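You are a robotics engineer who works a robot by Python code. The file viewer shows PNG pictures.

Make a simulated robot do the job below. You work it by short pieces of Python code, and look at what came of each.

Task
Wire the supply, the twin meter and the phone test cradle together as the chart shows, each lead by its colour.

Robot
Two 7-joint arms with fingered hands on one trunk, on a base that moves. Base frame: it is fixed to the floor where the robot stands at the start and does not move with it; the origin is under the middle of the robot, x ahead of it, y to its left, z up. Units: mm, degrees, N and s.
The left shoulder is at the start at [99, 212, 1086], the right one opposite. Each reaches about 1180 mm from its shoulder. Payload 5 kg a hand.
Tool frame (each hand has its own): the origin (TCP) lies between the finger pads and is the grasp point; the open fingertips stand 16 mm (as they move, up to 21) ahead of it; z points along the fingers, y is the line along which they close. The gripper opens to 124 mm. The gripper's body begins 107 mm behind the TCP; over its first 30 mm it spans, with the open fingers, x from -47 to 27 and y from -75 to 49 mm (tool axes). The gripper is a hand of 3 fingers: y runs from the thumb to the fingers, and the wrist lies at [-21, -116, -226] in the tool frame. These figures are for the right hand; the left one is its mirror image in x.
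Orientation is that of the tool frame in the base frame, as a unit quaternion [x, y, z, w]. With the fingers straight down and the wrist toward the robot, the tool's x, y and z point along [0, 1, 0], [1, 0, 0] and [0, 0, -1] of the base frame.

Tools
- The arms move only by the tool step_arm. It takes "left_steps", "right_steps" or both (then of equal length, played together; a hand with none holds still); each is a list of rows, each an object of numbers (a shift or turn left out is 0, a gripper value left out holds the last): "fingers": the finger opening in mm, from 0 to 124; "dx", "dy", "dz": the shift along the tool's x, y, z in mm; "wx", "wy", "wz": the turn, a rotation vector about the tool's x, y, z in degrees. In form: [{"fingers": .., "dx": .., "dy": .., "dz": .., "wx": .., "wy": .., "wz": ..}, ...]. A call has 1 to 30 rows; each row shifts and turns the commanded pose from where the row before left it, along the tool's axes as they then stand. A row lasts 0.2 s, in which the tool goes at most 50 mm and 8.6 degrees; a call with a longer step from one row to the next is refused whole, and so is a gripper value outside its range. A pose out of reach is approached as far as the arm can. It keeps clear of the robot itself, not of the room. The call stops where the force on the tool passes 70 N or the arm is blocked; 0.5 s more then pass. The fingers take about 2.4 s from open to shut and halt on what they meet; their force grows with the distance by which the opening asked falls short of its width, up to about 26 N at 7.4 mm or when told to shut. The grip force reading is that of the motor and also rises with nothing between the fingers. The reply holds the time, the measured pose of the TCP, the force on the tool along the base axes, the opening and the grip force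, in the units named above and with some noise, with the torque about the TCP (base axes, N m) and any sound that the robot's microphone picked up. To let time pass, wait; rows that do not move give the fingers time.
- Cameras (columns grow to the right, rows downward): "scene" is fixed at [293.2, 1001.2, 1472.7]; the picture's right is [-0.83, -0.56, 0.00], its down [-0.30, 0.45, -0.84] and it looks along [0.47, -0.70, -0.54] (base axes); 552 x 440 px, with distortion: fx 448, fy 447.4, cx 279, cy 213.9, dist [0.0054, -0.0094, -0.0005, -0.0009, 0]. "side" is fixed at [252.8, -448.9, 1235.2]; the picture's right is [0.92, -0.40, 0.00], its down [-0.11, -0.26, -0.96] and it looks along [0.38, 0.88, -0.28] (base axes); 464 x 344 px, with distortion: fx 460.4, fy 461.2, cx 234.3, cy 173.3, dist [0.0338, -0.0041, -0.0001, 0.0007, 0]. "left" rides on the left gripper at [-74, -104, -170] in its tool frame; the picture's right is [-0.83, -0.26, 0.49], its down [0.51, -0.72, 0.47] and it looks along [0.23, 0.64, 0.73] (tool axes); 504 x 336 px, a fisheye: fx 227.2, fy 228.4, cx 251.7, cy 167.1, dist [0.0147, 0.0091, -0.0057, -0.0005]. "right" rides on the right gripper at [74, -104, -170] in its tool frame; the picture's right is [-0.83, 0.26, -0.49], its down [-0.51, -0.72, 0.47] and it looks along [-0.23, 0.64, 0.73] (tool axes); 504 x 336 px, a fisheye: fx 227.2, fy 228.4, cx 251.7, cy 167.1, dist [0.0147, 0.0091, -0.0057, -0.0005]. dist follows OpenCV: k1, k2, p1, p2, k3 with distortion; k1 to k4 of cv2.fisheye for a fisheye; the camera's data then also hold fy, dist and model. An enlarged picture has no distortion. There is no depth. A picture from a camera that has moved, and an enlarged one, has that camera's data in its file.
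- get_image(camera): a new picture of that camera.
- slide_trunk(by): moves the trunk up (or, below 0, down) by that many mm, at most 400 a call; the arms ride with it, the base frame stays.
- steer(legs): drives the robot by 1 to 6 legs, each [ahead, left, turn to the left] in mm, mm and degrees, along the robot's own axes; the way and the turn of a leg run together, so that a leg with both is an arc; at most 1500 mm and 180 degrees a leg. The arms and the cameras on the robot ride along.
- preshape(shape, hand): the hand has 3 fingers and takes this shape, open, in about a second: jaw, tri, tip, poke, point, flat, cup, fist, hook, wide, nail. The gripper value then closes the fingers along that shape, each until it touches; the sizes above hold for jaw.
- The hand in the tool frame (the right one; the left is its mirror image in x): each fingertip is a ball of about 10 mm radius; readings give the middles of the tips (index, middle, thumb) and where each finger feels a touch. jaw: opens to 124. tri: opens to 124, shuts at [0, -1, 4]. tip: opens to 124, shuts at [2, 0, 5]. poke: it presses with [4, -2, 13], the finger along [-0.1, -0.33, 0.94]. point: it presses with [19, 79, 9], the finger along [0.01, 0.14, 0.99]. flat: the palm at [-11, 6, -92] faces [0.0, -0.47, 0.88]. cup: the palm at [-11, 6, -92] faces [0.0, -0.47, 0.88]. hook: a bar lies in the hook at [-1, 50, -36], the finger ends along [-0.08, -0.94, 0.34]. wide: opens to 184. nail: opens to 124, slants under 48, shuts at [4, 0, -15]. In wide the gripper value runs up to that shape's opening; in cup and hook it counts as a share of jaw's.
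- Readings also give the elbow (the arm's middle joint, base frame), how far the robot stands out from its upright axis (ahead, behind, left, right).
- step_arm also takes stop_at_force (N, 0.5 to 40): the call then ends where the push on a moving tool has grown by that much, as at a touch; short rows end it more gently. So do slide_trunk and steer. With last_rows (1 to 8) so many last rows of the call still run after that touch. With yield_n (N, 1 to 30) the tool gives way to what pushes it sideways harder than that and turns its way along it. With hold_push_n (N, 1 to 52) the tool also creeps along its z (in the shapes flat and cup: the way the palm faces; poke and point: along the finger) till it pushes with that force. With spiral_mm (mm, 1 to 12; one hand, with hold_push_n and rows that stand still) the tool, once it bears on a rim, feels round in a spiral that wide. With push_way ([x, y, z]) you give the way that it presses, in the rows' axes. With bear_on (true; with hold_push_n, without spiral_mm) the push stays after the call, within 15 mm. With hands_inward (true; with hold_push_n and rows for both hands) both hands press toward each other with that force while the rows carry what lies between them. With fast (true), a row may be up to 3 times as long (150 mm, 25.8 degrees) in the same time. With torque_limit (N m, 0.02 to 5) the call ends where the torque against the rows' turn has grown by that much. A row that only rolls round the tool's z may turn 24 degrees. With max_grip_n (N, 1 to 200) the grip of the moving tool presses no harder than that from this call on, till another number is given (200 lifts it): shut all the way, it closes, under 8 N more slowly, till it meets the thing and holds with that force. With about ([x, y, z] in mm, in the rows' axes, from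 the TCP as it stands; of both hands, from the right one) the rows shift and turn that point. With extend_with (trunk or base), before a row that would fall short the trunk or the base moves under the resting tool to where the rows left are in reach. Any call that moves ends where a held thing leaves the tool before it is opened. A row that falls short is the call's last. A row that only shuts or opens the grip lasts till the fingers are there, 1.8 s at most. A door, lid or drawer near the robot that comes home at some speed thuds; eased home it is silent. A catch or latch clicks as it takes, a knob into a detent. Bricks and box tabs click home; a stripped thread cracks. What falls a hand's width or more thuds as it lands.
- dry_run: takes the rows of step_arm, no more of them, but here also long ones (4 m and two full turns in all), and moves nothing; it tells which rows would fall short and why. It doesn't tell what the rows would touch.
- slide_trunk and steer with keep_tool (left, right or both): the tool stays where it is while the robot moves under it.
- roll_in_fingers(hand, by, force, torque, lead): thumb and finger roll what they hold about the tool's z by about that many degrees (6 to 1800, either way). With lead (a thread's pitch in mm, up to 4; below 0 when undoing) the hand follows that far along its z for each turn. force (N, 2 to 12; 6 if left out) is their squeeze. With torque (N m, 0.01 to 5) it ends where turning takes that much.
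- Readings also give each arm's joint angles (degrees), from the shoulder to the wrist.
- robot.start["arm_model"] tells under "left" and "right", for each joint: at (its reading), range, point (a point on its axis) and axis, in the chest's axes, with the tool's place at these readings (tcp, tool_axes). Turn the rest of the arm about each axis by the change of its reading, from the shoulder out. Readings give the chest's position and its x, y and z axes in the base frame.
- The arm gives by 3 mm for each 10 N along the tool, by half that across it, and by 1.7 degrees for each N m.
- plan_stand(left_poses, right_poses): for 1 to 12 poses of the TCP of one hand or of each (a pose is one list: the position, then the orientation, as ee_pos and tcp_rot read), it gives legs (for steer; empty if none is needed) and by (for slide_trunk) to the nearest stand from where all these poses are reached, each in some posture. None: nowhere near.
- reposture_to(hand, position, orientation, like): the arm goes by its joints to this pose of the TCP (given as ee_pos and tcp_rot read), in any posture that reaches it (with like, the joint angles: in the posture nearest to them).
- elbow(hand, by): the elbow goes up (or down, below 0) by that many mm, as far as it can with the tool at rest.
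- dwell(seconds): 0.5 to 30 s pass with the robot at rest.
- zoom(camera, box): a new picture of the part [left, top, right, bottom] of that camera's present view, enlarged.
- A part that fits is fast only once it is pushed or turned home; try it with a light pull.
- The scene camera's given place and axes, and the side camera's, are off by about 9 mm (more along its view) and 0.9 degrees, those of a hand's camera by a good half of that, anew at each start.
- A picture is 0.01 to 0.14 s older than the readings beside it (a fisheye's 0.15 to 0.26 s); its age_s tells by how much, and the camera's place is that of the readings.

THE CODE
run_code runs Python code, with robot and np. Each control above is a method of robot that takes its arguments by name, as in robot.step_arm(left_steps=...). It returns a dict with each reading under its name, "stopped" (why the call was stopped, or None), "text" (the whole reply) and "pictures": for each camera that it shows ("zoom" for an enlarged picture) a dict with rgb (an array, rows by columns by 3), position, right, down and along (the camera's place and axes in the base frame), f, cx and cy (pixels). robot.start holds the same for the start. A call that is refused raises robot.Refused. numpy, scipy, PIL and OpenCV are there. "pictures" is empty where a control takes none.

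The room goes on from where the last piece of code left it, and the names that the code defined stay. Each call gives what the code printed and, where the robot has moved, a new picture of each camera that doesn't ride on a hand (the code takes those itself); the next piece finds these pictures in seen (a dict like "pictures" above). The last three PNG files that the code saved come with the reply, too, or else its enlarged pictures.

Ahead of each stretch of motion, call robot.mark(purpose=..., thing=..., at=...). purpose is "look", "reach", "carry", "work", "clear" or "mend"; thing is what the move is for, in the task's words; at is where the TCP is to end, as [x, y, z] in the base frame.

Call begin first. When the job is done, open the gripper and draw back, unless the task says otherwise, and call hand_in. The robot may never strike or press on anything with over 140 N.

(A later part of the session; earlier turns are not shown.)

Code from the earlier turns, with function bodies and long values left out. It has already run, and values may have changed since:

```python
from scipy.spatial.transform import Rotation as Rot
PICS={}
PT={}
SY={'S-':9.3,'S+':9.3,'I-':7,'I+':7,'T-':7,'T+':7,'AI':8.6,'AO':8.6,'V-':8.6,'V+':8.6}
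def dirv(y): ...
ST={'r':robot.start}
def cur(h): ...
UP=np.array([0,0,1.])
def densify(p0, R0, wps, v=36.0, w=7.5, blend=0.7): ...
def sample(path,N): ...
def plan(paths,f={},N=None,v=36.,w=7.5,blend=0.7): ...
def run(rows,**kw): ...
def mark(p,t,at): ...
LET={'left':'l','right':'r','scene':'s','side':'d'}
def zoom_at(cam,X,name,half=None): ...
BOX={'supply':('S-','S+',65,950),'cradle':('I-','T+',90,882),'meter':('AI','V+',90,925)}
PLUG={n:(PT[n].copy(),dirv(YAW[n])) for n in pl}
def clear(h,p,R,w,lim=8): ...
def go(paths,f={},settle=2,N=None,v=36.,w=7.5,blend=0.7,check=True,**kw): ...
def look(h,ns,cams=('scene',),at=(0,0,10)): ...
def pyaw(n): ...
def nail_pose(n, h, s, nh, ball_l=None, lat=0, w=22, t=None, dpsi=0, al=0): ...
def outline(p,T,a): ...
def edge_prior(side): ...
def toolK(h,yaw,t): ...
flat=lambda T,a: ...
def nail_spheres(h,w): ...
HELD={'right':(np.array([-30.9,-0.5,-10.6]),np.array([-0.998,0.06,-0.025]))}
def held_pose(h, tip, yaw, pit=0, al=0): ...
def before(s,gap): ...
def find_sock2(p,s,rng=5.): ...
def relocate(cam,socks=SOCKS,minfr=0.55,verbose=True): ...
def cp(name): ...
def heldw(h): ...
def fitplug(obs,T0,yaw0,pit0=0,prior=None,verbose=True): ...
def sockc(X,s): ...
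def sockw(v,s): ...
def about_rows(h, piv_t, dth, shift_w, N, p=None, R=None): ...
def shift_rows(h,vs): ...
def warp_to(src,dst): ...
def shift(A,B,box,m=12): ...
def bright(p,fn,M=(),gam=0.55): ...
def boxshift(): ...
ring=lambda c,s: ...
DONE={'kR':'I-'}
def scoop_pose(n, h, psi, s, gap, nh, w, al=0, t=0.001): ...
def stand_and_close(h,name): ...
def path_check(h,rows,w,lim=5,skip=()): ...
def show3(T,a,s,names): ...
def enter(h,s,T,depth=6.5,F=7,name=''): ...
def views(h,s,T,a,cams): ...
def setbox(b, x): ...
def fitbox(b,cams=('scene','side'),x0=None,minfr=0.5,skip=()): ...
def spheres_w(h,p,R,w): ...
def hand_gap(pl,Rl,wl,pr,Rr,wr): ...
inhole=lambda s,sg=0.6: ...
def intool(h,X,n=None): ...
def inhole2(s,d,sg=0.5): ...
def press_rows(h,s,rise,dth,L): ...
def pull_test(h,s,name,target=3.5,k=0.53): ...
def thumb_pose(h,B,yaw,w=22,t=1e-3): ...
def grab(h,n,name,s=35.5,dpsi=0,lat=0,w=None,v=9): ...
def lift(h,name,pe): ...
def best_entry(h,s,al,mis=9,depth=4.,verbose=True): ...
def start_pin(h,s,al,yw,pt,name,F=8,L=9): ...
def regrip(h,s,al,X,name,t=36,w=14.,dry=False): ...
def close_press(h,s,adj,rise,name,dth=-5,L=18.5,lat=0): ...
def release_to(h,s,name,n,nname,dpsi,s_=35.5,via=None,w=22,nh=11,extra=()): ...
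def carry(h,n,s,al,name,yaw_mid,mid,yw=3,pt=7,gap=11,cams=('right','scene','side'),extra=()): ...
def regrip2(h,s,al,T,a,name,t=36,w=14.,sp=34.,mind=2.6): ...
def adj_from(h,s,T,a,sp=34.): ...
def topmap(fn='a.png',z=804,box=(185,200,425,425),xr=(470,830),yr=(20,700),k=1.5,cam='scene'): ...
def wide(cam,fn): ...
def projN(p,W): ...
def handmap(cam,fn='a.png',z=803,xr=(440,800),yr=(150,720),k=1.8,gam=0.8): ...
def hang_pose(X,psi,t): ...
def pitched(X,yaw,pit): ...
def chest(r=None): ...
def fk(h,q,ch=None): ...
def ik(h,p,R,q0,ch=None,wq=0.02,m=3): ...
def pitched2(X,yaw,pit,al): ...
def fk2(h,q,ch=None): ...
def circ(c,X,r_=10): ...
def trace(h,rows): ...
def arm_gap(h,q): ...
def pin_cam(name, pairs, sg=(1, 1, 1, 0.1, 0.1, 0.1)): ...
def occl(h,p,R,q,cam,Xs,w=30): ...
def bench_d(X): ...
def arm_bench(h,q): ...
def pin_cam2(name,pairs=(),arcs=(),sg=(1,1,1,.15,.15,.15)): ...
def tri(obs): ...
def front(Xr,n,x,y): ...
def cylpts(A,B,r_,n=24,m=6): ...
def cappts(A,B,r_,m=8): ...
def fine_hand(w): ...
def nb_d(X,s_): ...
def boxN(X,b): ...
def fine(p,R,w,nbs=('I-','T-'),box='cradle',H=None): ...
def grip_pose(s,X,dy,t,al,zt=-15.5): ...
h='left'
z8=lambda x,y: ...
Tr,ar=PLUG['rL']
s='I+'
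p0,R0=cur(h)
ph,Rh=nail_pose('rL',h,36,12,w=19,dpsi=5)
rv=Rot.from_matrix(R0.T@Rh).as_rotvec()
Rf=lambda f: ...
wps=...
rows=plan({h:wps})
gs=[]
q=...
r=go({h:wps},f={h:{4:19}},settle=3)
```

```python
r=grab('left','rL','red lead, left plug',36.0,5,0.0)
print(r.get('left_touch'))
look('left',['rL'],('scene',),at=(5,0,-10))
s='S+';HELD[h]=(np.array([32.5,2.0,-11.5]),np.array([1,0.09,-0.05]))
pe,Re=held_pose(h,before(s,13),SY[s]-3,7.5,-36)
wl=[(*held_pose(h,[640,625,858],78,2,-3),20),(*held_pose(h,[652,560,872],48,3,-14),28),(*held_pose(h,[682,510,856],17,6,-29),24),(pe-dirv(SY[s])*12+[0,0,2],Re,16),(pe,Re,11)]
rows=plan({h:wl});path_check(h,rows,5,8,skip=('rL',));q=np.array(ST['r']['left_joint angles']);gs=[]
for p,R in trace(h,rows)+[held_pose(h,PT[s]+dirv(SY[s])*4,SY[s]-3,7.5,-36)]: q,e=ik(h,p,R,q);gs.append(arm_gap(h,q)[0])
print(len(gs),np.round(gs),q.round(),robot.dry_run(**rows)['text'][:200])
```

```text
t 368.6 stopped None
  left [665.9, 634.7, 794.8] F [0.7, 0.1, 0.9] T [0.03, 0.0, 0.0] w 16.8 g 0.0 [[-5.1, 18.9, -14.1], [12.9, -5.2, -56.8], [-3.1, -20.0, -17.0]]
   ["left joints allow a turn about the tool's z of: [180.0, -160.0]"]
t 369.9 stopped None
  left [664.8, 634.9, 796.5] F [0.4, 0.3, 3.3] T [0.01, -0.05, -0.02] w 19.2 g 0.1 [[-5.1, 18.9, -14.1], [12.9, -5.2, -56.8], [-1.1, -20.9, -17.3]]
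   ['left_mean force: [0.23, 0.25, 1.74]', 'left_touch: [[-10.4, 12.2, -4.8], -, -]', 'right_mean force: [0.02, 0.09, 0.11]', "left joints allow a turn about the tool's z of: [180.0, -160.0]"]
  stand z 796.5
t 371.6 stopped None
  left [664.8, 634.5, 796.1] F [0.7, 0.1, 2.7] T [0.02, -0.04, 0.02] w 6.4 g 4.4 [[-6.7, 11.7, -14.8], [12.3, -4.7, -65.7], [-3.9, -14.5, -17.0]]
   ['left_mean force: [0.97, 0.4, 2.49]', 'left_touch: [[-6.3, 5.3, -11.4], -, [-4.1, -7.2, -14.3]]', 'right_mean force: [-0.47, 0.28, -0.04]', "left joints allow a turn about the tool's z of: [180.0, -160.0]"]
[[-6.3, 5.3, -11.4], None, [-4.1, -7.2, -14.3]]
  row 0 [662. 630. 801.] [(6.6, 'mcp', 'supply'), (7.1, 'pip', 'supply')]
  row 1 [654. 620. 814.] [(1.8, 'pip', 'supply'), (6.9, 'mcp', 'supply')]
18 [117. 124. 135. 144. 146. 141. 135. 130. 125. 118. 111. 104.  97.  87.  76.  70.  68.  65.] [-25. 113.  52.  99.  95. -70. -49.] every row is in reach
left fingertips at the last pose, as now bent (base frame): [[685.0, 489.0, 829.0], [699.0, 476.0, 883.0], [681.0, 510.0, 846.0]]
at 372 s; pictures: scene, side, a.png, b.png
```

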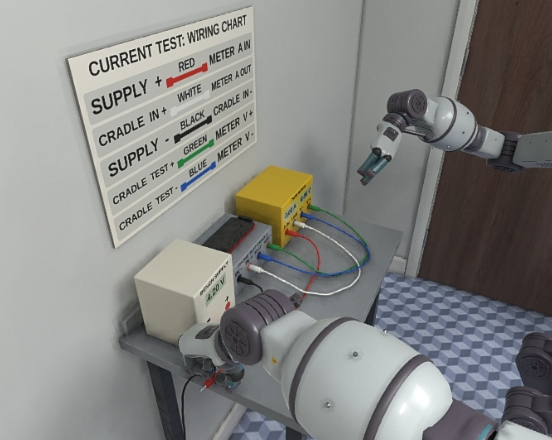

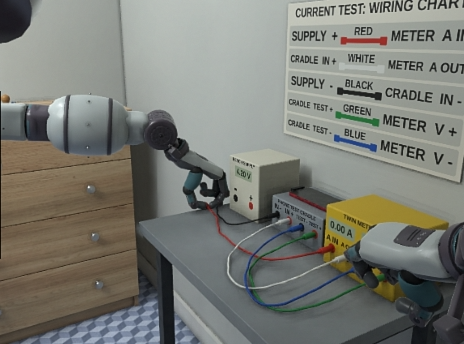

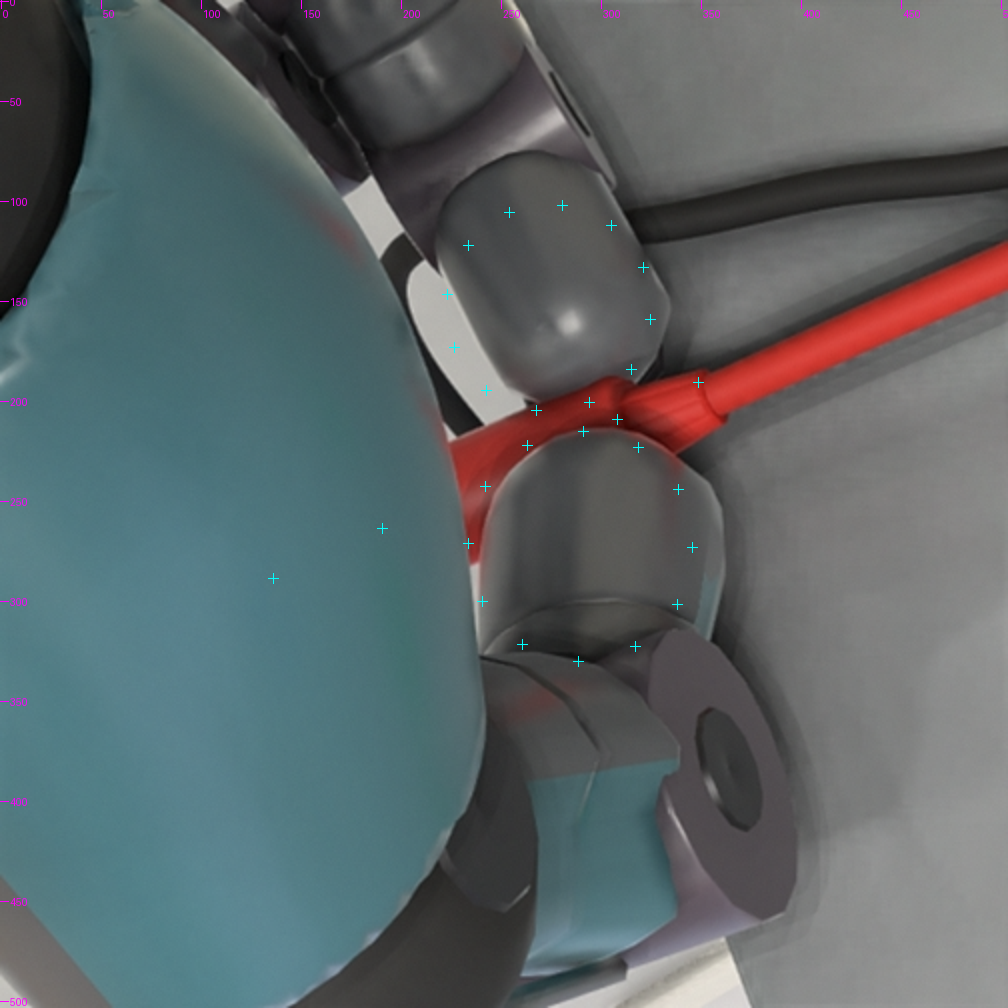

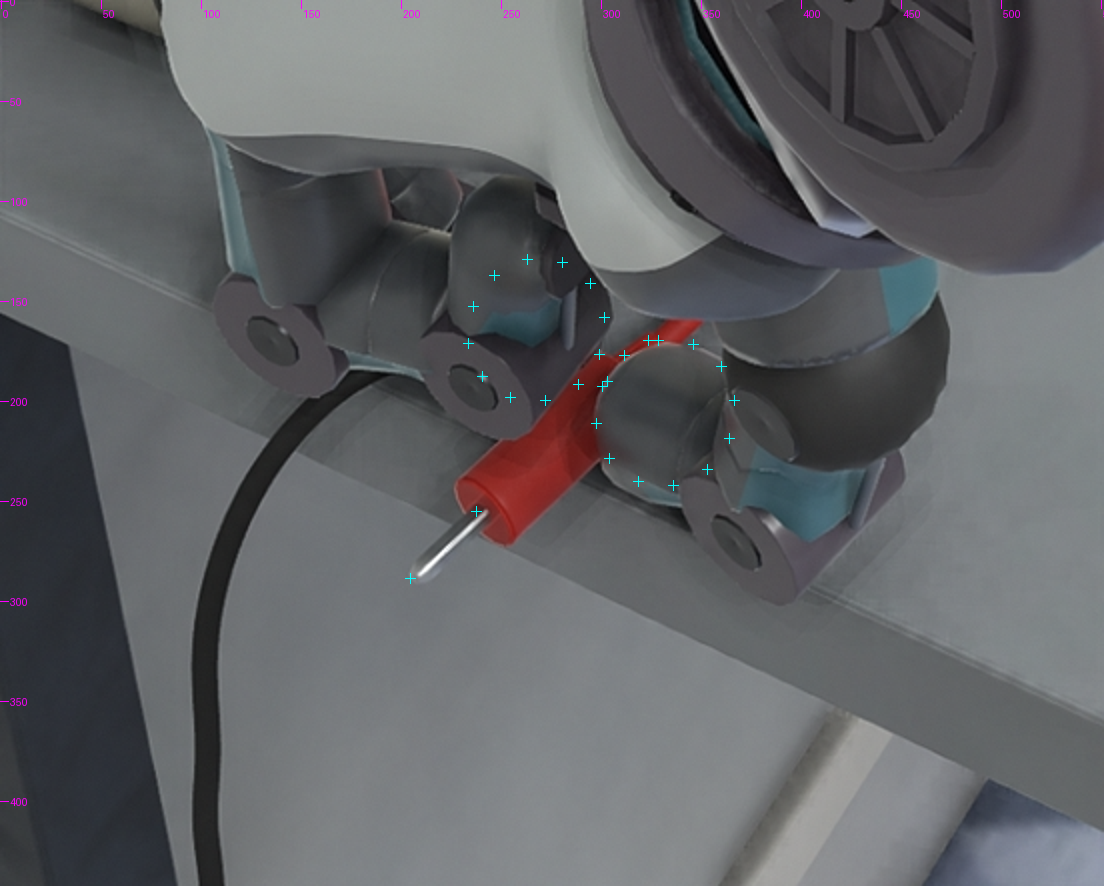

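```python
import inspect
print(wl)
print(cur('left'))
```

```text
[(array([633.64, 592.91, 846.95]), array([[ 0.12,  0.99, -0.05],
       [ 0.99, -0.12, -0.  ],
       [-0.01, -0.05, -1.  ]]), 20), (array([629.16, 536.8 , 860.48]), array([[ 0.59,  0.79, -0.18],
       [ 0.81, -0.57,  0.16],
       [ 0.03, -0.24, -0.97]]), 28), (array([650.3 , 504.42, 843.5 ]), array([[ 0.92,  0.39, -0.1 ],
       [ 0.39, -0.79,  0.47],
       [ 0.1 , -0.47, -0.88]]), 24), (array([675.6 , 506.09, 829.11]), array([[ 0.97,  0.25, -0.01],
       [ 0.21, -0.78,  0.59],
       [ 0.14, -0.57, -0.81]]), 16), (array([687.44, 508.04, 827.11]), array([[ 0.97,  0.25, -0.01],
       [ 0.21, -0.78,  0.59],
       [ 0.14, -0.57, -0.81]]), 11)]
(array([664.8, 634.5, 796.1]), array([[-0.05,  1.  ,  0.  ],
       [ 1.  ,  0.05,  0.  ],
       [ 0.  ,  0.  , -1.  ]]))
at 372 s; pictures: none, as the robot has not moved
```

```python
h='left'; s='S+'
T,a=heldw(h); print(T,a)
for w_ in wl:
    p_,R_=w_[0],w_[1]; print((p_+R_@HELD[h][0]).round(0), (R_@HELD[h][1]).round(2))
q=robot.get_image(camera='scene')['pictures']['scene']
from PIL import Image
Image.fromarray(q['rgb']).resize((1104,880),Image.LANCZOS).save('a.png')
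q=robot.get_image(camera='left')['pictures']['left']
Image.fromarray(q['rgb']).resize((1008,672),Image.LANCZOS).save('b.png')
q=robot.get_image(camera='right')['pictures']['right']
Image.fromarray(q['rgb']).resize((1008,672),Image.LANCZOS).save('c.png')
```

```text
[665.24 667.06 807.6 ] [0.04 1.   0.05]
[640. 625. 858.] [0.21 0.98 0.04]
[652. 560. 872.] [0.67 0.75 0.05]
[682. 510. 856.] [0.96 0.29 0.11]
[708. 505. 842.] [0.99 0.11 0.13]
[719. 507. 840.] [0.99 0.11 0.13]
at 372 s; pictures: a.png, b.png, c.png
```

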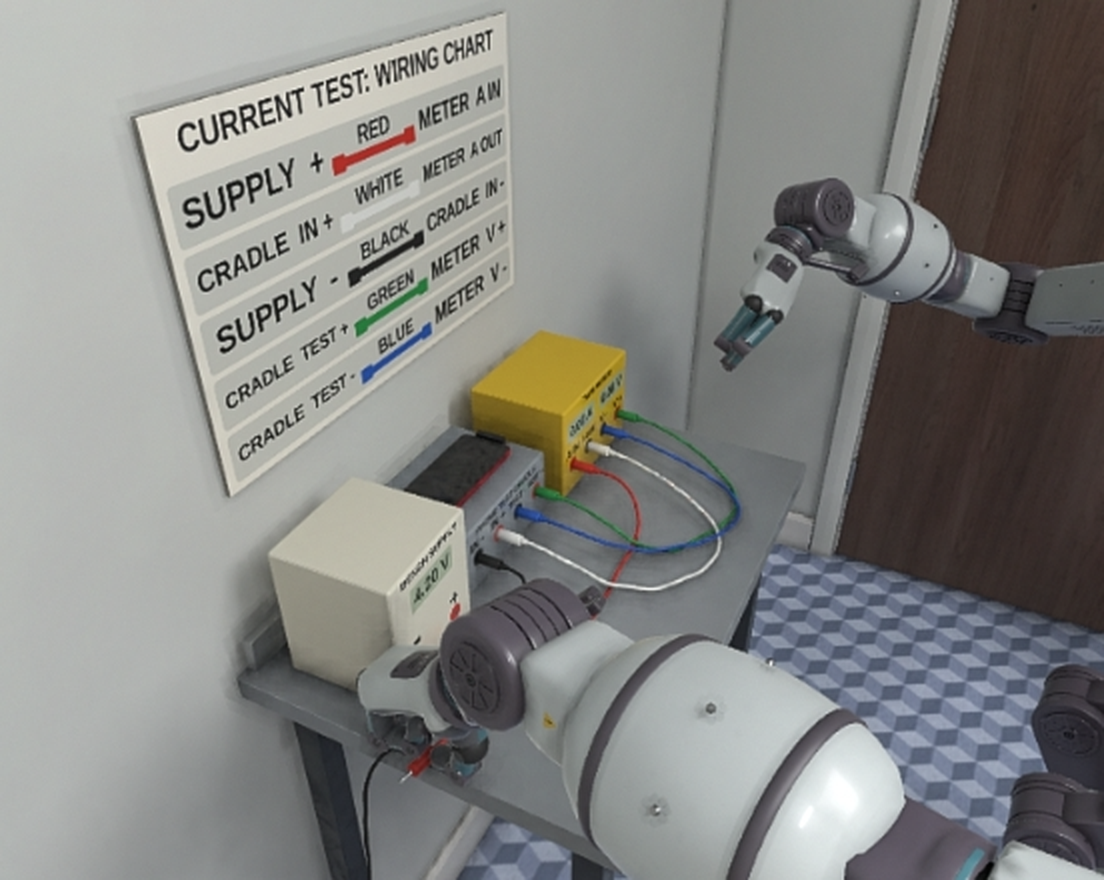

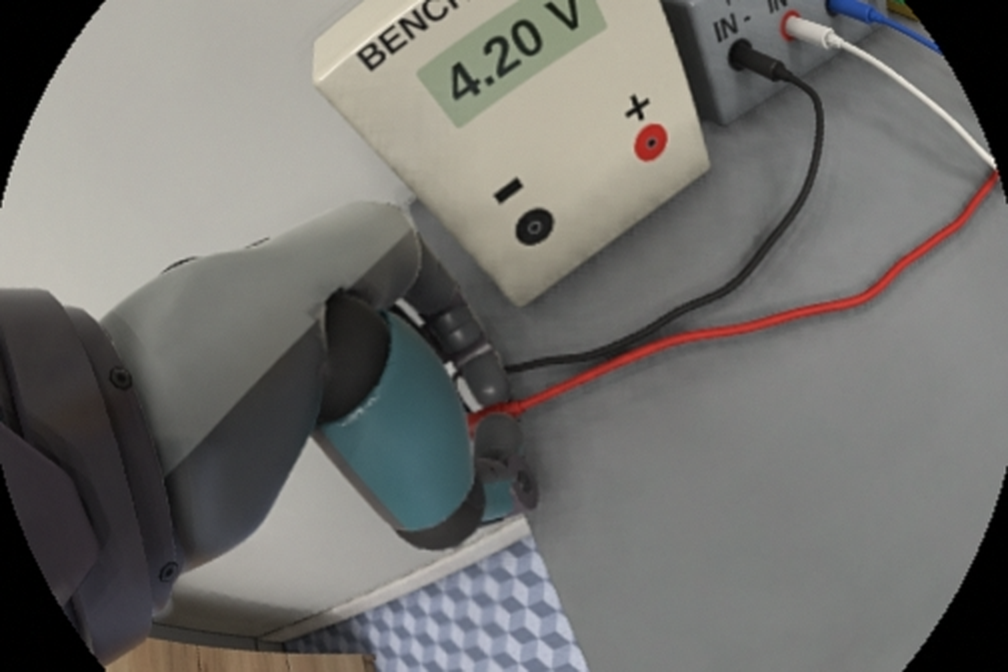

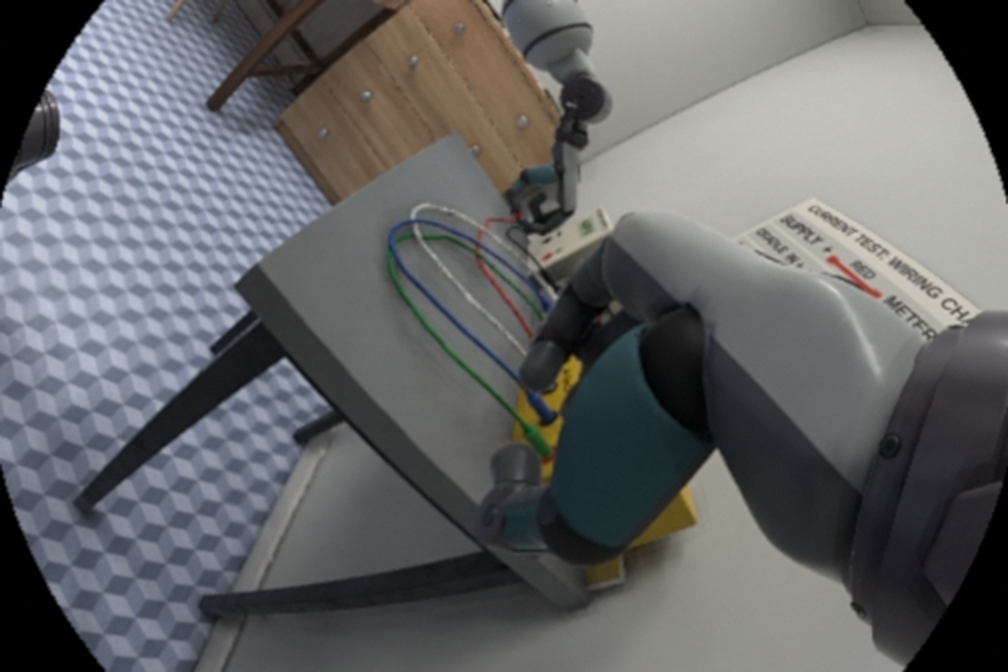

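```python
rear=PT['AI']-dirv(SY['AI'])*36.2; print('AI rear',rear)
T,a=heldw(h); print('now span',np.linalg.norm(T-a*49.7-rear))
pe,Re=held_pose(h,before('S+',13),SY['S+']-3,7.5,-36)
p0,R0=cur(h)
def test_path(h,p0,R0,wps,w=7,lim=7):
    s_,PP,QQ=densify(p0,R0,wps);N=int(np.ceil(s_[-1]));P,R=sample((s_,PP,QQ),N)
    for i in range(N+1):
        Tt=P[i]+R[i]@HELD[h][0];aa=R[i]@HELD[h][1]
        print(i,P[i].round(0),'span',round(np.linalg.norm(Tt-aa*49.7-rear)),fine(P[i],R[i],w,nbs=('I-',),box='supply')[:2] if h=='left' else '')
wl2=[held_pose(h,[642,648,842],88,2,-1)+(20,),held_pose(h,[634,612,858],76,2,-4)+(24,)]+wl[1:]
test_path(h,p0+UP*22,R0,wl2)
```

```text
AI rear [738.02 225.95 839.97]
now span 400.1244831594888
0 [665. 634. 818.] span 399 [(11.6, 'iprox', 'supply'), (11.9, 'PIP', 'supply')]
1 [660. 630. 821.] span 395 [(8.8, 'PIP', 'supply'), (8.8, 'iprox', 'supply')]
2 [648. 620. 828.] span 388 [(6.2, 'PIP', 'supply'), (7.5, 'iprox', 'supply')]
3 [638. 605. 836.] span 376 [(16.9, 'PIP', 'supply'), (16.9, 'iprox', 'supply')]
4 [630. 587. 844.] span 362 [(27.5, 'PIP', 'supply'), (28.4, 'iprox', 'supply')]
5 [627. 573. 849.] span 351 [(32.9, 'mprox', 'supply'), (33.6, 'PIP', 'supply')]
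6 [628. 562. 852.] span 342 [(32.1, 'mprox', 'supply'), (37.0, 'PIP', 'supply')]
7 [628. 552. 856.] span 334 [(32.1, 'mprox', 'supply'), (41.0, 'PIP', 'supply')]
8 [629. 542. 859.] span 325 [(33.0, 'mprox', 'supply'), (45.7, 'PIP', 'supply')]
9 [632. 533. 858.] span 317 [(33.7, 'mprox', 'supply'), (46.1, 'mPIP', 'supply')]
10 [636. 526. 855.] span 310 [(34.3, 'mprox', 'supply'), (45.3, 'mPIP', 'supply')]
11 [641. 519. 851.] span 303 [(36.0, 'mprox', 'supply'), (40.6, 'PIP', 'I-')]
12 [645. 512. 848.] span 297 [(29.6, 'iprox', 'I-'), (30.5, 'PIP', 'I-')]
13 [651. 507. 843.] span 291 [(19.1, 'iprox', 'I-'), (20.1, 'PIP', 'I-')]
14 [661. 505. 837.] span 287 [(7.0, 'iprox', 'I-'), (8.2, 'PIP', 'I-')]
15 [674. 506. 831.] span 285 [(-1.4, 'PIP', 'I-'), (-0.4, 'iprox', 'I-')]
16 [684. 507. 828.] span 284 [(-1.0, 'iprox', 'I-'), (-0.4, 'PIP', 'I-')]
17 [687. 508. 827.] span 283 [(-0.6, 'iprox', 'I-'), (1.4, 'PIP', 'I-')]
at 372 s; pictures: none, as the robot has not moved
```

```python
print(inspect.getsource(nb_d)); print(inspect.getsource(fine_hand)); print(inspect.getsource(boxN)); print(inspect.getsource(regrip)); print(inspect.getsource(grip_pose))
print({k:(v.round(1),SY[k]) for k,v in PT.items()})
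for al in(-45,-40,-36,-30,-25,-20,-15,-10,0,15,30):
  for yw,pt in((-3,7.5),(0,7.5),(3,7.5)):
    p,R=held_pose(h,before('S+',-3.5),SY['S+']+yw,pt,al)
    print(al,yw,pt,fine(p,R,7,nbs=('I-',),box='supply')[:3],clear(h,p,R,7,6)[:2])
```

```text
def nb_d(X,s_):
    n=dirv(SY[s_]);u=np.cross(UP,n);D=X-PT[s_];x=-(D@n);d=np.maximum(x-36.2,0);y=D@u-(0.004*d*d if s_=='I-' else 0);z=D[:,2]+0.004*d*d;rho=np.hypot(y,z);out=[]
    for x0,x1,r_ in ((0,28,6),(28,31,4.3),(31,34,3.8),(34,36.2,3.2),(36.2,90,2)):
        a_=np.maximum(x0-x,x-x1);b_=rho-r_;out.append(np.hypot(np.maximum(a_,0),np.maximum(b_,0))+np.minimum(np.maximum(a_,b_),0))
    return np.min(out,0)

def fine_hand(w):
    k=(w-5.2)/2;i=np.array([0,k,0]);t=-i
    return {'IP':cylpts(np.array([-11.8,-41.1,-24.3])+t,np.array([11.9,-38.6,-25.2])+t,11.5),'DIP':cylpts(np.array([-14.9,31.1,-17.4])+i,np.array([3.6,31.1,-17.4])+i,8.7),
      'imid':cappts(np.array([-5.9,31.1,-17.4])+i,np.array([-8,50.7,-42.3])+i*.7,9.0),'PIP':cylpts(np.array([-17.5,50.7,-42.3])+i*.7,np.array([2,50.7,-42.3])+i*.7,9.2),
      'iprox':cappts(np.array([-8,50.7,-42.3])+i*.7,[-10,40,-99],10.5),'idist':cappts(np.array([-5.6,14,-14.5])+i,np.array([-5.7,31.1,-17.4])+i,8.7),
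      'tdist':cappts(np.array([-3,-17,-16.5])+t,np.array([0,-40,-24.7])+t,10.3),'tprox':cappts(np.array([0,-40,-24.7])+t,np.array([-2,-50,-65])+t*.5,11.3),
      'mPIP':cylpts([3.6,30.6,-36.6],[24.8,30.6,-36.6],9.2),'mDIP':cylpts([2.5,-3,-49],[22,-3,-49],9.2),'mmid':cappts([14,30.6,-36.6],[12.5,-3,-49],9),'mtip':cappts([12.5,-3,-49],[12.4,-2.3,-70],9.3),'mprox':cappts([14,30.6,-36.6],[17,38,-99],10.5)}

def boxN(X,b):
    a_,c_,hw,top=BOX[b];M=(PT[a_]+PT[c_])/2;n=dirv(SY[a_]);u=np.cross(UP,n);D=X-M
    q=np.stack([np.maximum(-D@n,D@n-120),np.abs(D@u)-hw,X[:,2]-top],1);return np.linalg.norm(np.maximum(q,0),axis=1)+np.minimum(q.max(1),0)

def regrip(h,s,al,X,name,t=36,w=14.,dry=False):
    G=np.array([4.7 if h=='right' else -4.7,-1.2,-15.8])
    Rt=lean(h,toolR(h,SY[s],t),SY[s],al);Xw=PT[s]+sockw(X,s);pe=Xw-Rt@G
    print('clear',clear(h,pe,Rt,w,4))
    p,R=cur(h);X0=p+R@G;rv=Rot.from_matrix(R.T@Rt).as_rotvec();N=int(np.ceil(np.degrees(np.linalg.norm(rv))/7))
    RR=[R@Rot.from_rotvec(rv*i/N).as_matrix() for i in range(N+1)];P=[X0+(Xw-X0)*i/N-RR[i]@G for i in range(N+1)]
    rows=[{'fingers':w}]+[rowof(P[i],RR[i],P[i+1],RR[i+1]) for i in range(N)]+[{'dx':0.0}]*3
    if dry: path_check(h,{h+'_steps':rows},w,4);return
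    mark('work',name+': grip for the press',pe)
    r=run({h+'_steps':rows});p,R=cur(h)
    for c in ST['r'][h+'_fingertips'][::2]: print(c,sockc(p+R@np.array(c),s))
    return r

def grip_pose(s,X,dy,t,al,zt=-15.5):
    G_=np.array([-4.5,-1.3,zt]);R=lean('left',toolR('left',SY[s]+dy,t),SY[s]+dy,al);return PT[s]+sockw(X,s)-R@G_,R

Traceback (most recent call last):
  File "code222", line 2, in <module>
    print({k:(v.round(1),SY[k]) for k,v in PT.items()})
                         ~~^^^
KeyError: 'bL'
at 372 s; pictures: none, as the robot has not moved
```

```python
print({k:(PT[k].round(1),round(SY[k],1)) for k in SY if k in PT}, BOX)
for al in(-45,-40,-36,-30,-25,-20,-15,-10,0,15,30):
  for yw,pt in((-3,7.5),(3,7.5)):
    o=[]
    for g in(13,5,-3.5):
        p,R=held_pose(h,before('S+',g),SY['S+']+yw,pt,al)
        o.append(fine(p,R,7,nbs=('I-',),box='supply')[0])
    print(al,yw,pt,o,clear(h,p,R,7,6)[:2])
```

```text
{'S-': (array([721.2, 575.6, 839.8]), np.float64(9.4)), 'S+': (array([732.3, 508.7, 839.9]), np.float64(9.4)), 'I-': (array([764.4, 431. , 839.8]), np.float64(7.5)), 'I+': (array([769.9, 387.3, 839.8]), np.float64(7.5)), 'T-': (array([775.3, 343.8, 839.9]), np.float64(7.5)), 'T+': (array([780.9, 300.2, 839.9]), np.float64(7.5)), 'AI': (array([774., 230., 840.]), np.float64(6.4)), 'AO': (array([779. , 186.2, 839.9]), np.float64(6.4)), 'V-': (array([783.9, 142.6, 839.8]), np.float64(6.4)), 'V+': (array([788.8,  98.9, 839.8]), np.float64(6.4))} {'supply': ('S-', 'S+', 65, 950), 'cradle': ('I-', 'T+', 90, 882), 'meter': ('AI', 'V+', 90, 925)}
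-45 -3 7.5 [(-5.2, 'iprox', 'I-'), (-5.6, 'iprox', 'I-'), (-5.1, 'iprox', 'I-')] [(5.5, 'mpip', 'supply'), (5.7, 'mdip', 'supply')]
-45 3 7.5 [(-7.3, 'iprox', 'I-'), (-8.0, 'iprox', 'I-'), (-7.7, 'iprox', 'I-')] [(3.5, 'mdip', 'supply'), (4.1, 'mpip', 'supply')]
-40 -3 7.5 [(-2.9, 'iprox', 'I-'), (-2.1, 'iprox', 'I-'), (-0.8, 'iprox', 'I-')] [(5.9, 'mdip', 'supply')]
-40 3 7.5 [(-5.3, 'iprox', 'I-'), (-4.5, 'iprox', 'I-'), (-3.5, 'iprox', 'I-')] [(3.8, 'mdip', 'supply'), (4.1, 'body', 'supply')]
-36 -3 7.5 [(-0.6, 'iprox', 'I-'), (1.0, 'iprox', 'I-'), (1.5, 'iprox', 'I-')] [(6.0, 'mdip', 'supply')]
-36 3 7.5 [(-2.6, 'iprox', 'I-'), (-1.4, 'iprox', 'I-'), (-1.1, 'iprox', 'I-')] [(3.8, 'body', 'supply'), (4.1, 'mdip', 'supply')]
-30 -3 7.5 [(1.2, 'PIP', 'I-'), (3.4, 'PIP', 'I-'), (2.9, 'mPIP', 'supply')] [(-0.4, 'palm2', 'supply')]
-30 3 7.5 [(-0.8, 'PIP', 'I-'), (0.9, 'PIP', 'I-'), (-0.1, 'mPIP', 'supply')] [(-2.6, 'palm2', 'supply'), (4.4, 'mdip', 'supply')]
-25 -3 7.5 [(4.0, 'PIP', 'I-'), (5.0, 'PIP', 'I-'), (3.2, 'mPIP', 'supply')] [(-1.9, 'palm2', 'supply')]
-25 3 7.5 [(1.2, 'PIP', 'I-'), (2.2, 'PIP', 'I-'), (0.3, 'mPIP', 'supply')] [(-4.7, 'palm2', 'supply'), (4.7, 'mdip', 'supply')]
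-20 -3 7.5 [(8.2, 'iprox', 'I-'), (8.6, 'PIP', 'I-'), (3.5, 'mPIP', 'supply')] [(-1.1, 'palm2', 'supply'), (-0.5, 'palm', 'supply')]
-20 3 7.5 [(5.3, 'PIP', 'I-'), (5.6, 'PIP', 'I-'), (0.4, 'mPIP', 'supply')] [(-2.8, 'palm2', 'supply'), (-2.1, 'palm', 'supply')]
-15 -3 7.5 [(12.7, 'iprox', 'I-'), (12.2, 'mPIP', 'supply'), (3.8, 'mPIP', 'supply')] [(-4.9, 'palm', 'supply'), (-0.7, 'palm2', 'supply')]
-15 3 7.5 [(10.2, 'iprox', 'I-'), (8.9, 'mPIP', 'supply'), (0.6, 'mPIP', 'supply')] [(-7.9, 'palm', 'supply'), (-1.5, 'palm2', 'supply')]
-10 -3 7.5 [(17.8, 'iprox', 'I-'), (12.5, 'mPIP', 'supply'), (4.0, 'mPIP', 'supply')] [(-5.3, 'palm', 'supply'), (-0.9, 'palm2', 'supply')]
-10 3 7.5 [(15.3, 'iprox', 'I-'), (9.2, 'mPIP', 'supply'), (0.9, 'mPIP', 'supply')] [(-7.9, 'palm', 'supply'), (-0.8, 'palm2', 'supply')]
0 -3 7.5 [(21.0, 'mPIP', 'supply'), (13.0, 'mPIP', 'supply'), (4.5, 'mPIP', 'supply')] [(-5.8, 'palm', 'supply'), (-3.2, 'palm2', 'supply')]
0 3 7.5 [(17.6, 'mPIP', 'supply'), (9.7, 'mPIP', 'supply'), (1.3, 'mPIP', 'supply')] [(-6.6, 'palm', 'supply'), (-1.3, 'palm2', 'supply')]
15 -3 7.5 [(21.6, 'mPIP', 'supply'), (13.6, 'mPIP', 'supply'), (5.1, 'mPIP', 'supply')] [(-16.1, 'body', 'supply'), (-8.5, 'palm2', 'supply')]
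15 3 7.5 [(18.7, 'mPIP', 'supply'), (10.7, 'mPIP', 'supply'), (2.2, 'mPIP', 'supply')] [(-7.0, 'body', 'supply'), (-5.4, 'palm', 'supply')]
30 -3 7.5 [(21.9, 'mPIP', 'supply'), (13.9, 'mPIP', 'supply'), (5.4, 'mPIP', 'supply')] [(-13.0, 'body', 'supply'), (-12.1, 'palm2', 'supply')]
30 3 7.5 [(20.0, 'mPIP', 'supply'), (12.0, 'mPIP', 'supply'), (3.5, 'mPIP', 'supply')] [(-5.2, 'palm', 'supply'), (-5.1, 'body', 'supply')]
at 372 s; pictures: none, as the robot has not moved
```

```python
pe,Re=held_pose(h,before('S+',13),SY['S+']-3.5,7.5,-34.5)
pb,Rb=held_pose(h,before('S+',26)+UP*4,SY['S+']-3.5,7.5,-34)
wl2=[held_pose(h,[636,656,843],88,2,-1)+(20,),held_pose(h,[632,615,858],76,2,-4)+(26,),wl[1],wl[2],(pb,Rb,16),(pe,Re,11)]
ok=lift(h,'red lead to SUPPLY +',pe)
print(ok)
if ok:
    rows=plan({h:wl2}); path_check(h,rows,7,5)
    test_path(h,*cur(h),wl2)
    print(robot.dry_run(**rows)['text'][:200])
    wide('left','a.png')
```

```text
t 372.8 stopped None
  left [665.0, 635.4, 815.7] F [-0.3, 0.0, -0.1] T [-0.01, 0.01, -0.01] w 6.3 g 5.2 [[-5.3, 12.2, -14.6], [11.6, -3.9, -67.6], [-3.9, -14.5, -17.0]]
   ['left_touch: [[-5.3, 3.8, -13.2], -, [-3.3, -7.2, -13.6]]', "left joints allow a turn about the tool's z of: [180.0, -160.0]"]
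True
0 [665. 635. 816.] span 399 [(12.3, 'iprox', 'supply'), (12.7, 'PIP', 'supply')]
1 [659. 633. 819.] span 398 [(11.5, 'PIP', 'supply'), (11.5, 'iprox', 'supply')]
2 [646. 627. 827.] span 395 [(11.2, 'PIP', 'supply'), (13.6, 'iprox', 'supply')]
3 [634. 613. 835.] span 385 [(19.3, 'iprox', 'supply'), (20.7, 'PIP', 'supply')]
4 [627. 593. 843.] span 369 [(28.8, 'PIP', 'supply'), (29.7, 'iprox', 'supply')]
5 [625. 577. 849.] span 355 [(34.3, 'mprox', 'supply'), (34.6, 'PIP', 'supply')]
6 [626. 565. 852.] span 345 [(33.0, 'mprox', 'supply'), (37.6, 'PIP', 'supply')]
7 [627. 554. 856.] span 335 [(32.6, 'mprox', 'supply'), (41.2, 'PIP', 'supply')]
8 [629. 543. 858.] span 326 [(33.1, 'mprox', 'supply'), (45.6, 'PIP', 'supply')]
9 [632. 534. 858.] span 318 [(33.7, 'mprox', 'supply'), (46.1, 'mPIP', 'supply')]
10 [636. 526. 855.] span 311 [(34.2, 'mprox', 'supply'), (45.3, 'mPIP', 'supply')]
11 [641. 519. 851.] span 304 [(35.9, 'mprox', 'supply'), (40.9, 'PIP', 'I-')]
12 [645. 513. 848.] span 297 [(29.8, 'iprox', 'I-'), (30.7, 'PIP', 'I-')]
13 [651. 507. 844.] span 291 [(19.5, 'iprox', 'I-'), (20.4, 'PIP', 'I-')]
14 [662. 505. 838.] span 287 [(8.3, 'iprox', 'I-'), (9.5, 'PIP', 'I-')]
15 [674. 506. 832.] span 285 [(0.4, 'PIP', 'I-'), (0.7, 'iprox', 'I-')]
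16 [684. 507. 828.] span 284 [(-0.3, 'PIP', 'I-'), (0.5, 'iprox', 'I-')]
17 [687. 508. 827.] span 284 [(0.3, 'iprox', 'I-'), (1.0, 'PIP', 'I-')]
every row is in reach
left fingertips at the last pose, as now bent (base frame): [[685.0, 489.0, 831.0], [698.0, 475.0, 887.0], [681.0, 510.0, 849.0]]
at 373 s; pictures: scene, side, a.png
```

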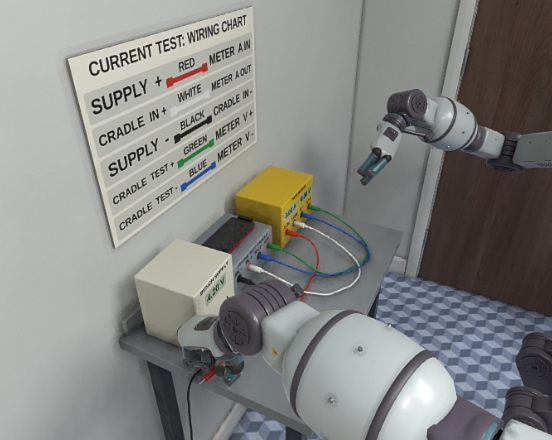

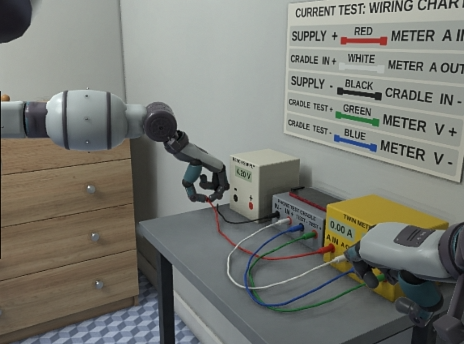

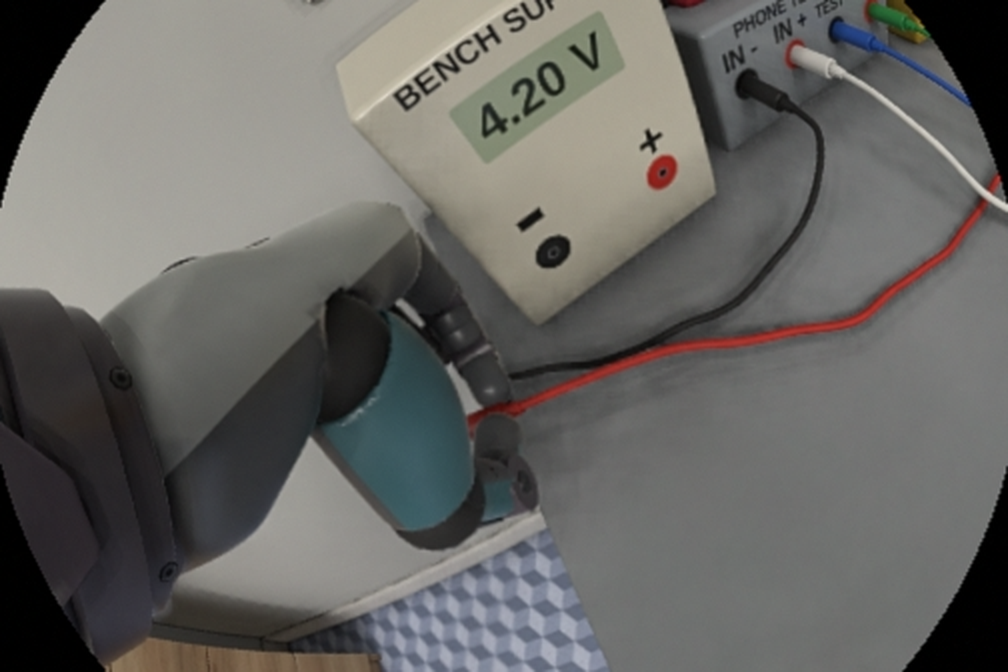

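```python
r=go({h:wl2},f={h:0},settle=3,max_grip_n=12)
T,a=heldw(h); print(sockc(T,s),a)
views(h,s,T,a,('left','scene','side'))
```

```text
t 379.0 stopped None
  left [687.6, 508.0, 826.4] F [-0.5, -0.4, 0.0] T [0.0, -0.01, -0.06] w 4.0 g 12.2 [[-6.3, 11.0, -13.6], [11.4, -3.4, -70.8], [-3.6, -14.3, -17.0]]
   ['left_mean force: [-0.49, 0.18, -0.28]', 'left_touch: [[-4.1, 4.0, -11.3], -, [-3.8, -5.9, -13.0]]', 'right_mean force: [0.17, -0.03, 0.09]', "left joints allow a turn about the tool's z of: [140.0, -190.0]"]
[-12.84   0.1   -0.63] [0.99 0.11 0.13]
left [('S-', [1.1, -1.4], np.float64(1.0))] -> [-0.63 -0.12  0.03  0.02 -0.1   0.06] res 0.1
at 379 s; pictures: scene, side, a.png, b.png, c.png
```

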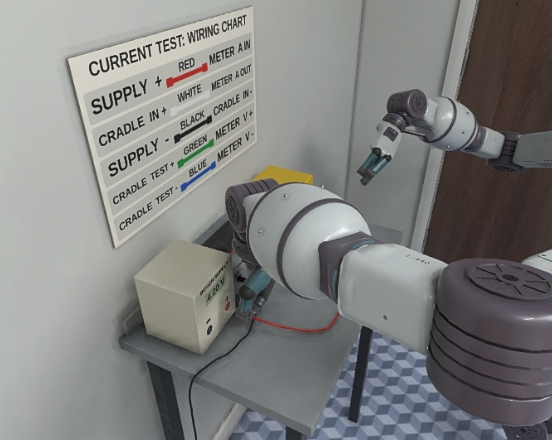

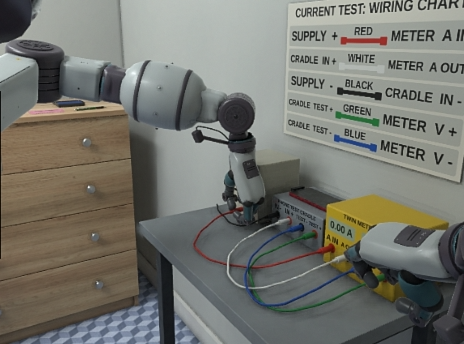

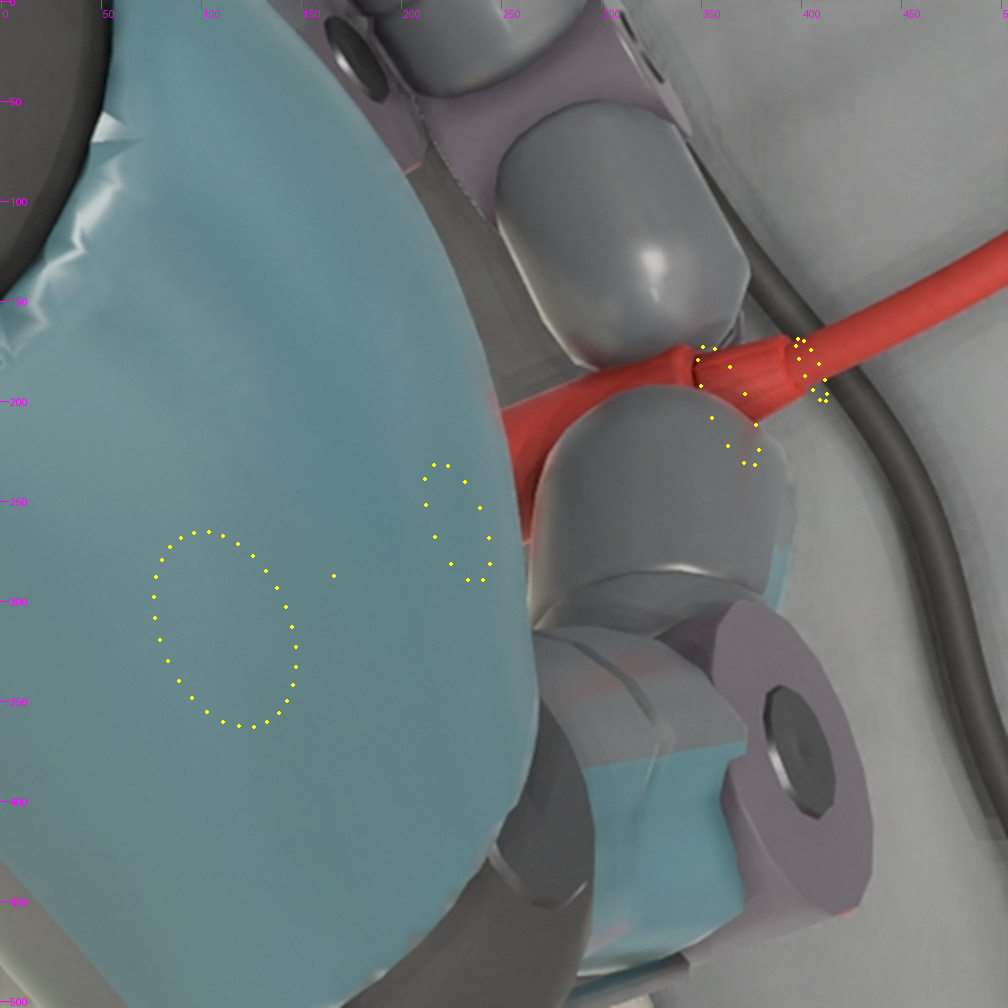

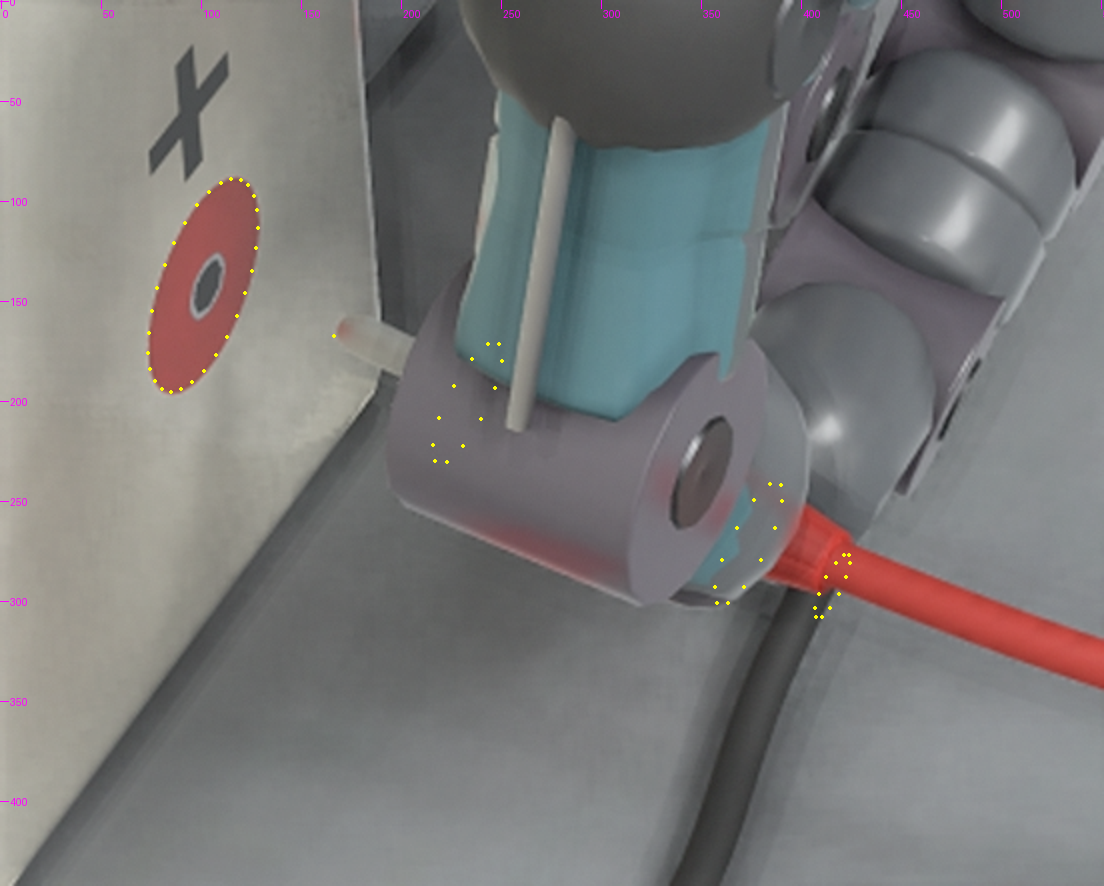

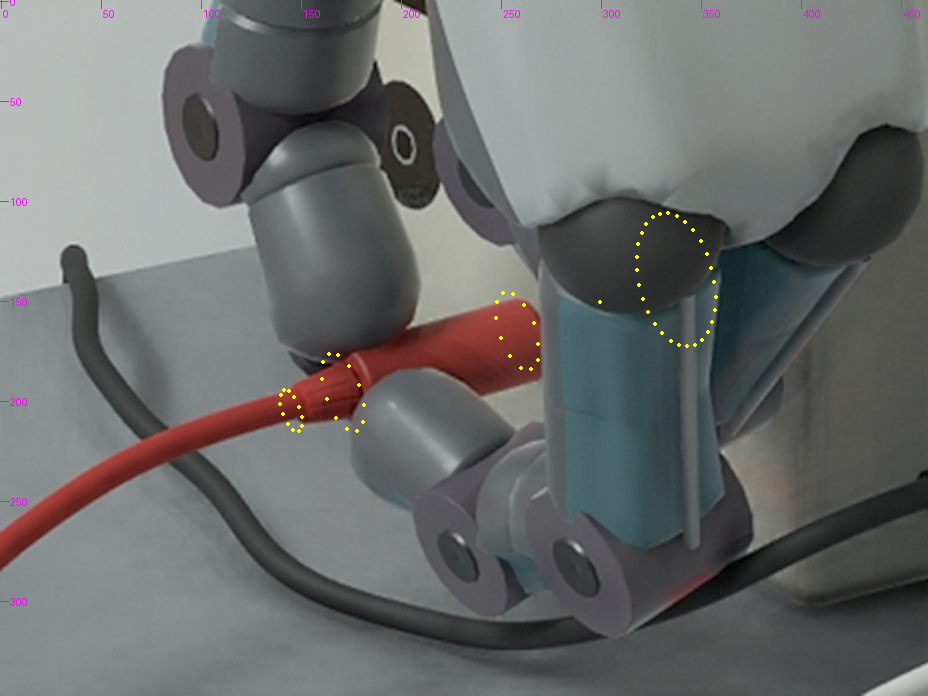

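```python
n='r_m';q=zoom_at('right',T-a*22,n,22); bright(q,'c.png',outline(cp(n),T,a)+ring(cp(n),s)+ring(cp(n),'S-'),0.75)
print(LET)
```

```text
{'left': 'l', 'right': 'r', 'scene': 's', 'side': 'd'}
at 379 s; pictures: c.png
```

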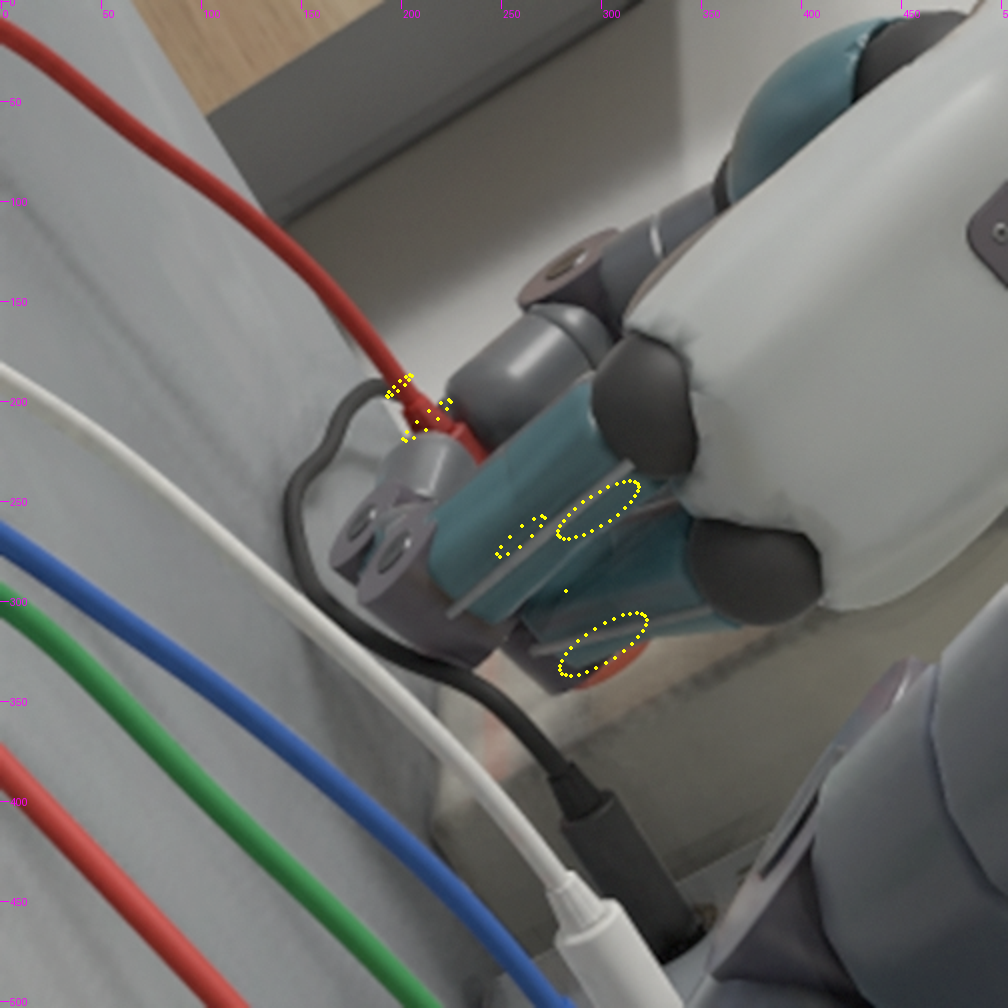

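```python
pin_cam2('d_m',[(PT['S-'],(404,146),0.3)])
pin_cam2('s_m',[(PT['S+'],(207,286),0.15)])
obs=[('s_m',0.0,335,327,0.3),('s_m','p',380,321),('s_m','p',375,366),('s_m',49.7,837,571,0.5),
     ('d_m','e',450,315),('d_m','e',500,389),('d_m','e',390,338),('d_m',49.7,300,404,0.5),
     ('l_m',49.7,798,364,0.4),('l_m','e',560,388),('l_m','e',520,403)]
T2,a2=fitplug(obs,T,SY[s]-3.5,7.5)
print(sockc(T2,s),sockc(T2-a2*49.7,s))
for n,fn in(('l_m','a.png'),('s_m','b.png'),('d_m','c.png')): bright(PICS[n],fn,outline(cp(n),T2,a2)+ring(cp(n),s),0.75)
```

```text
d_m cam fix [ 0.01 -0.04  0.    0.02  0.   -0.  ] [ 0. -0.]
s_m cam fix [-0.04 -0.01 -0.    0.   -0.02  0.  ] [-0. -0.]
tip [720.74 505.09 838.66] yaw 5.8 pitch 5.3 sd [0.24 0.28 0.34 0.56 0.69]
  res s/0.0:[1.2, -0.4] s/p:[-0.7] s/p:[-0.7] s/49.7:[-0.1, -1.2] d/e:[1.4] d/e:[0.2] d/e:[-0.7] d/49.7:[0.0, 0.8] l/49.7:[0.8, -0.5] l/e:[0.9] l/e:[1.4]
[-12.01  -1.68  -1.24] [-61.39   1.45  -5.82]
at 379 s; pictures: a.png, b.png, c.png
```

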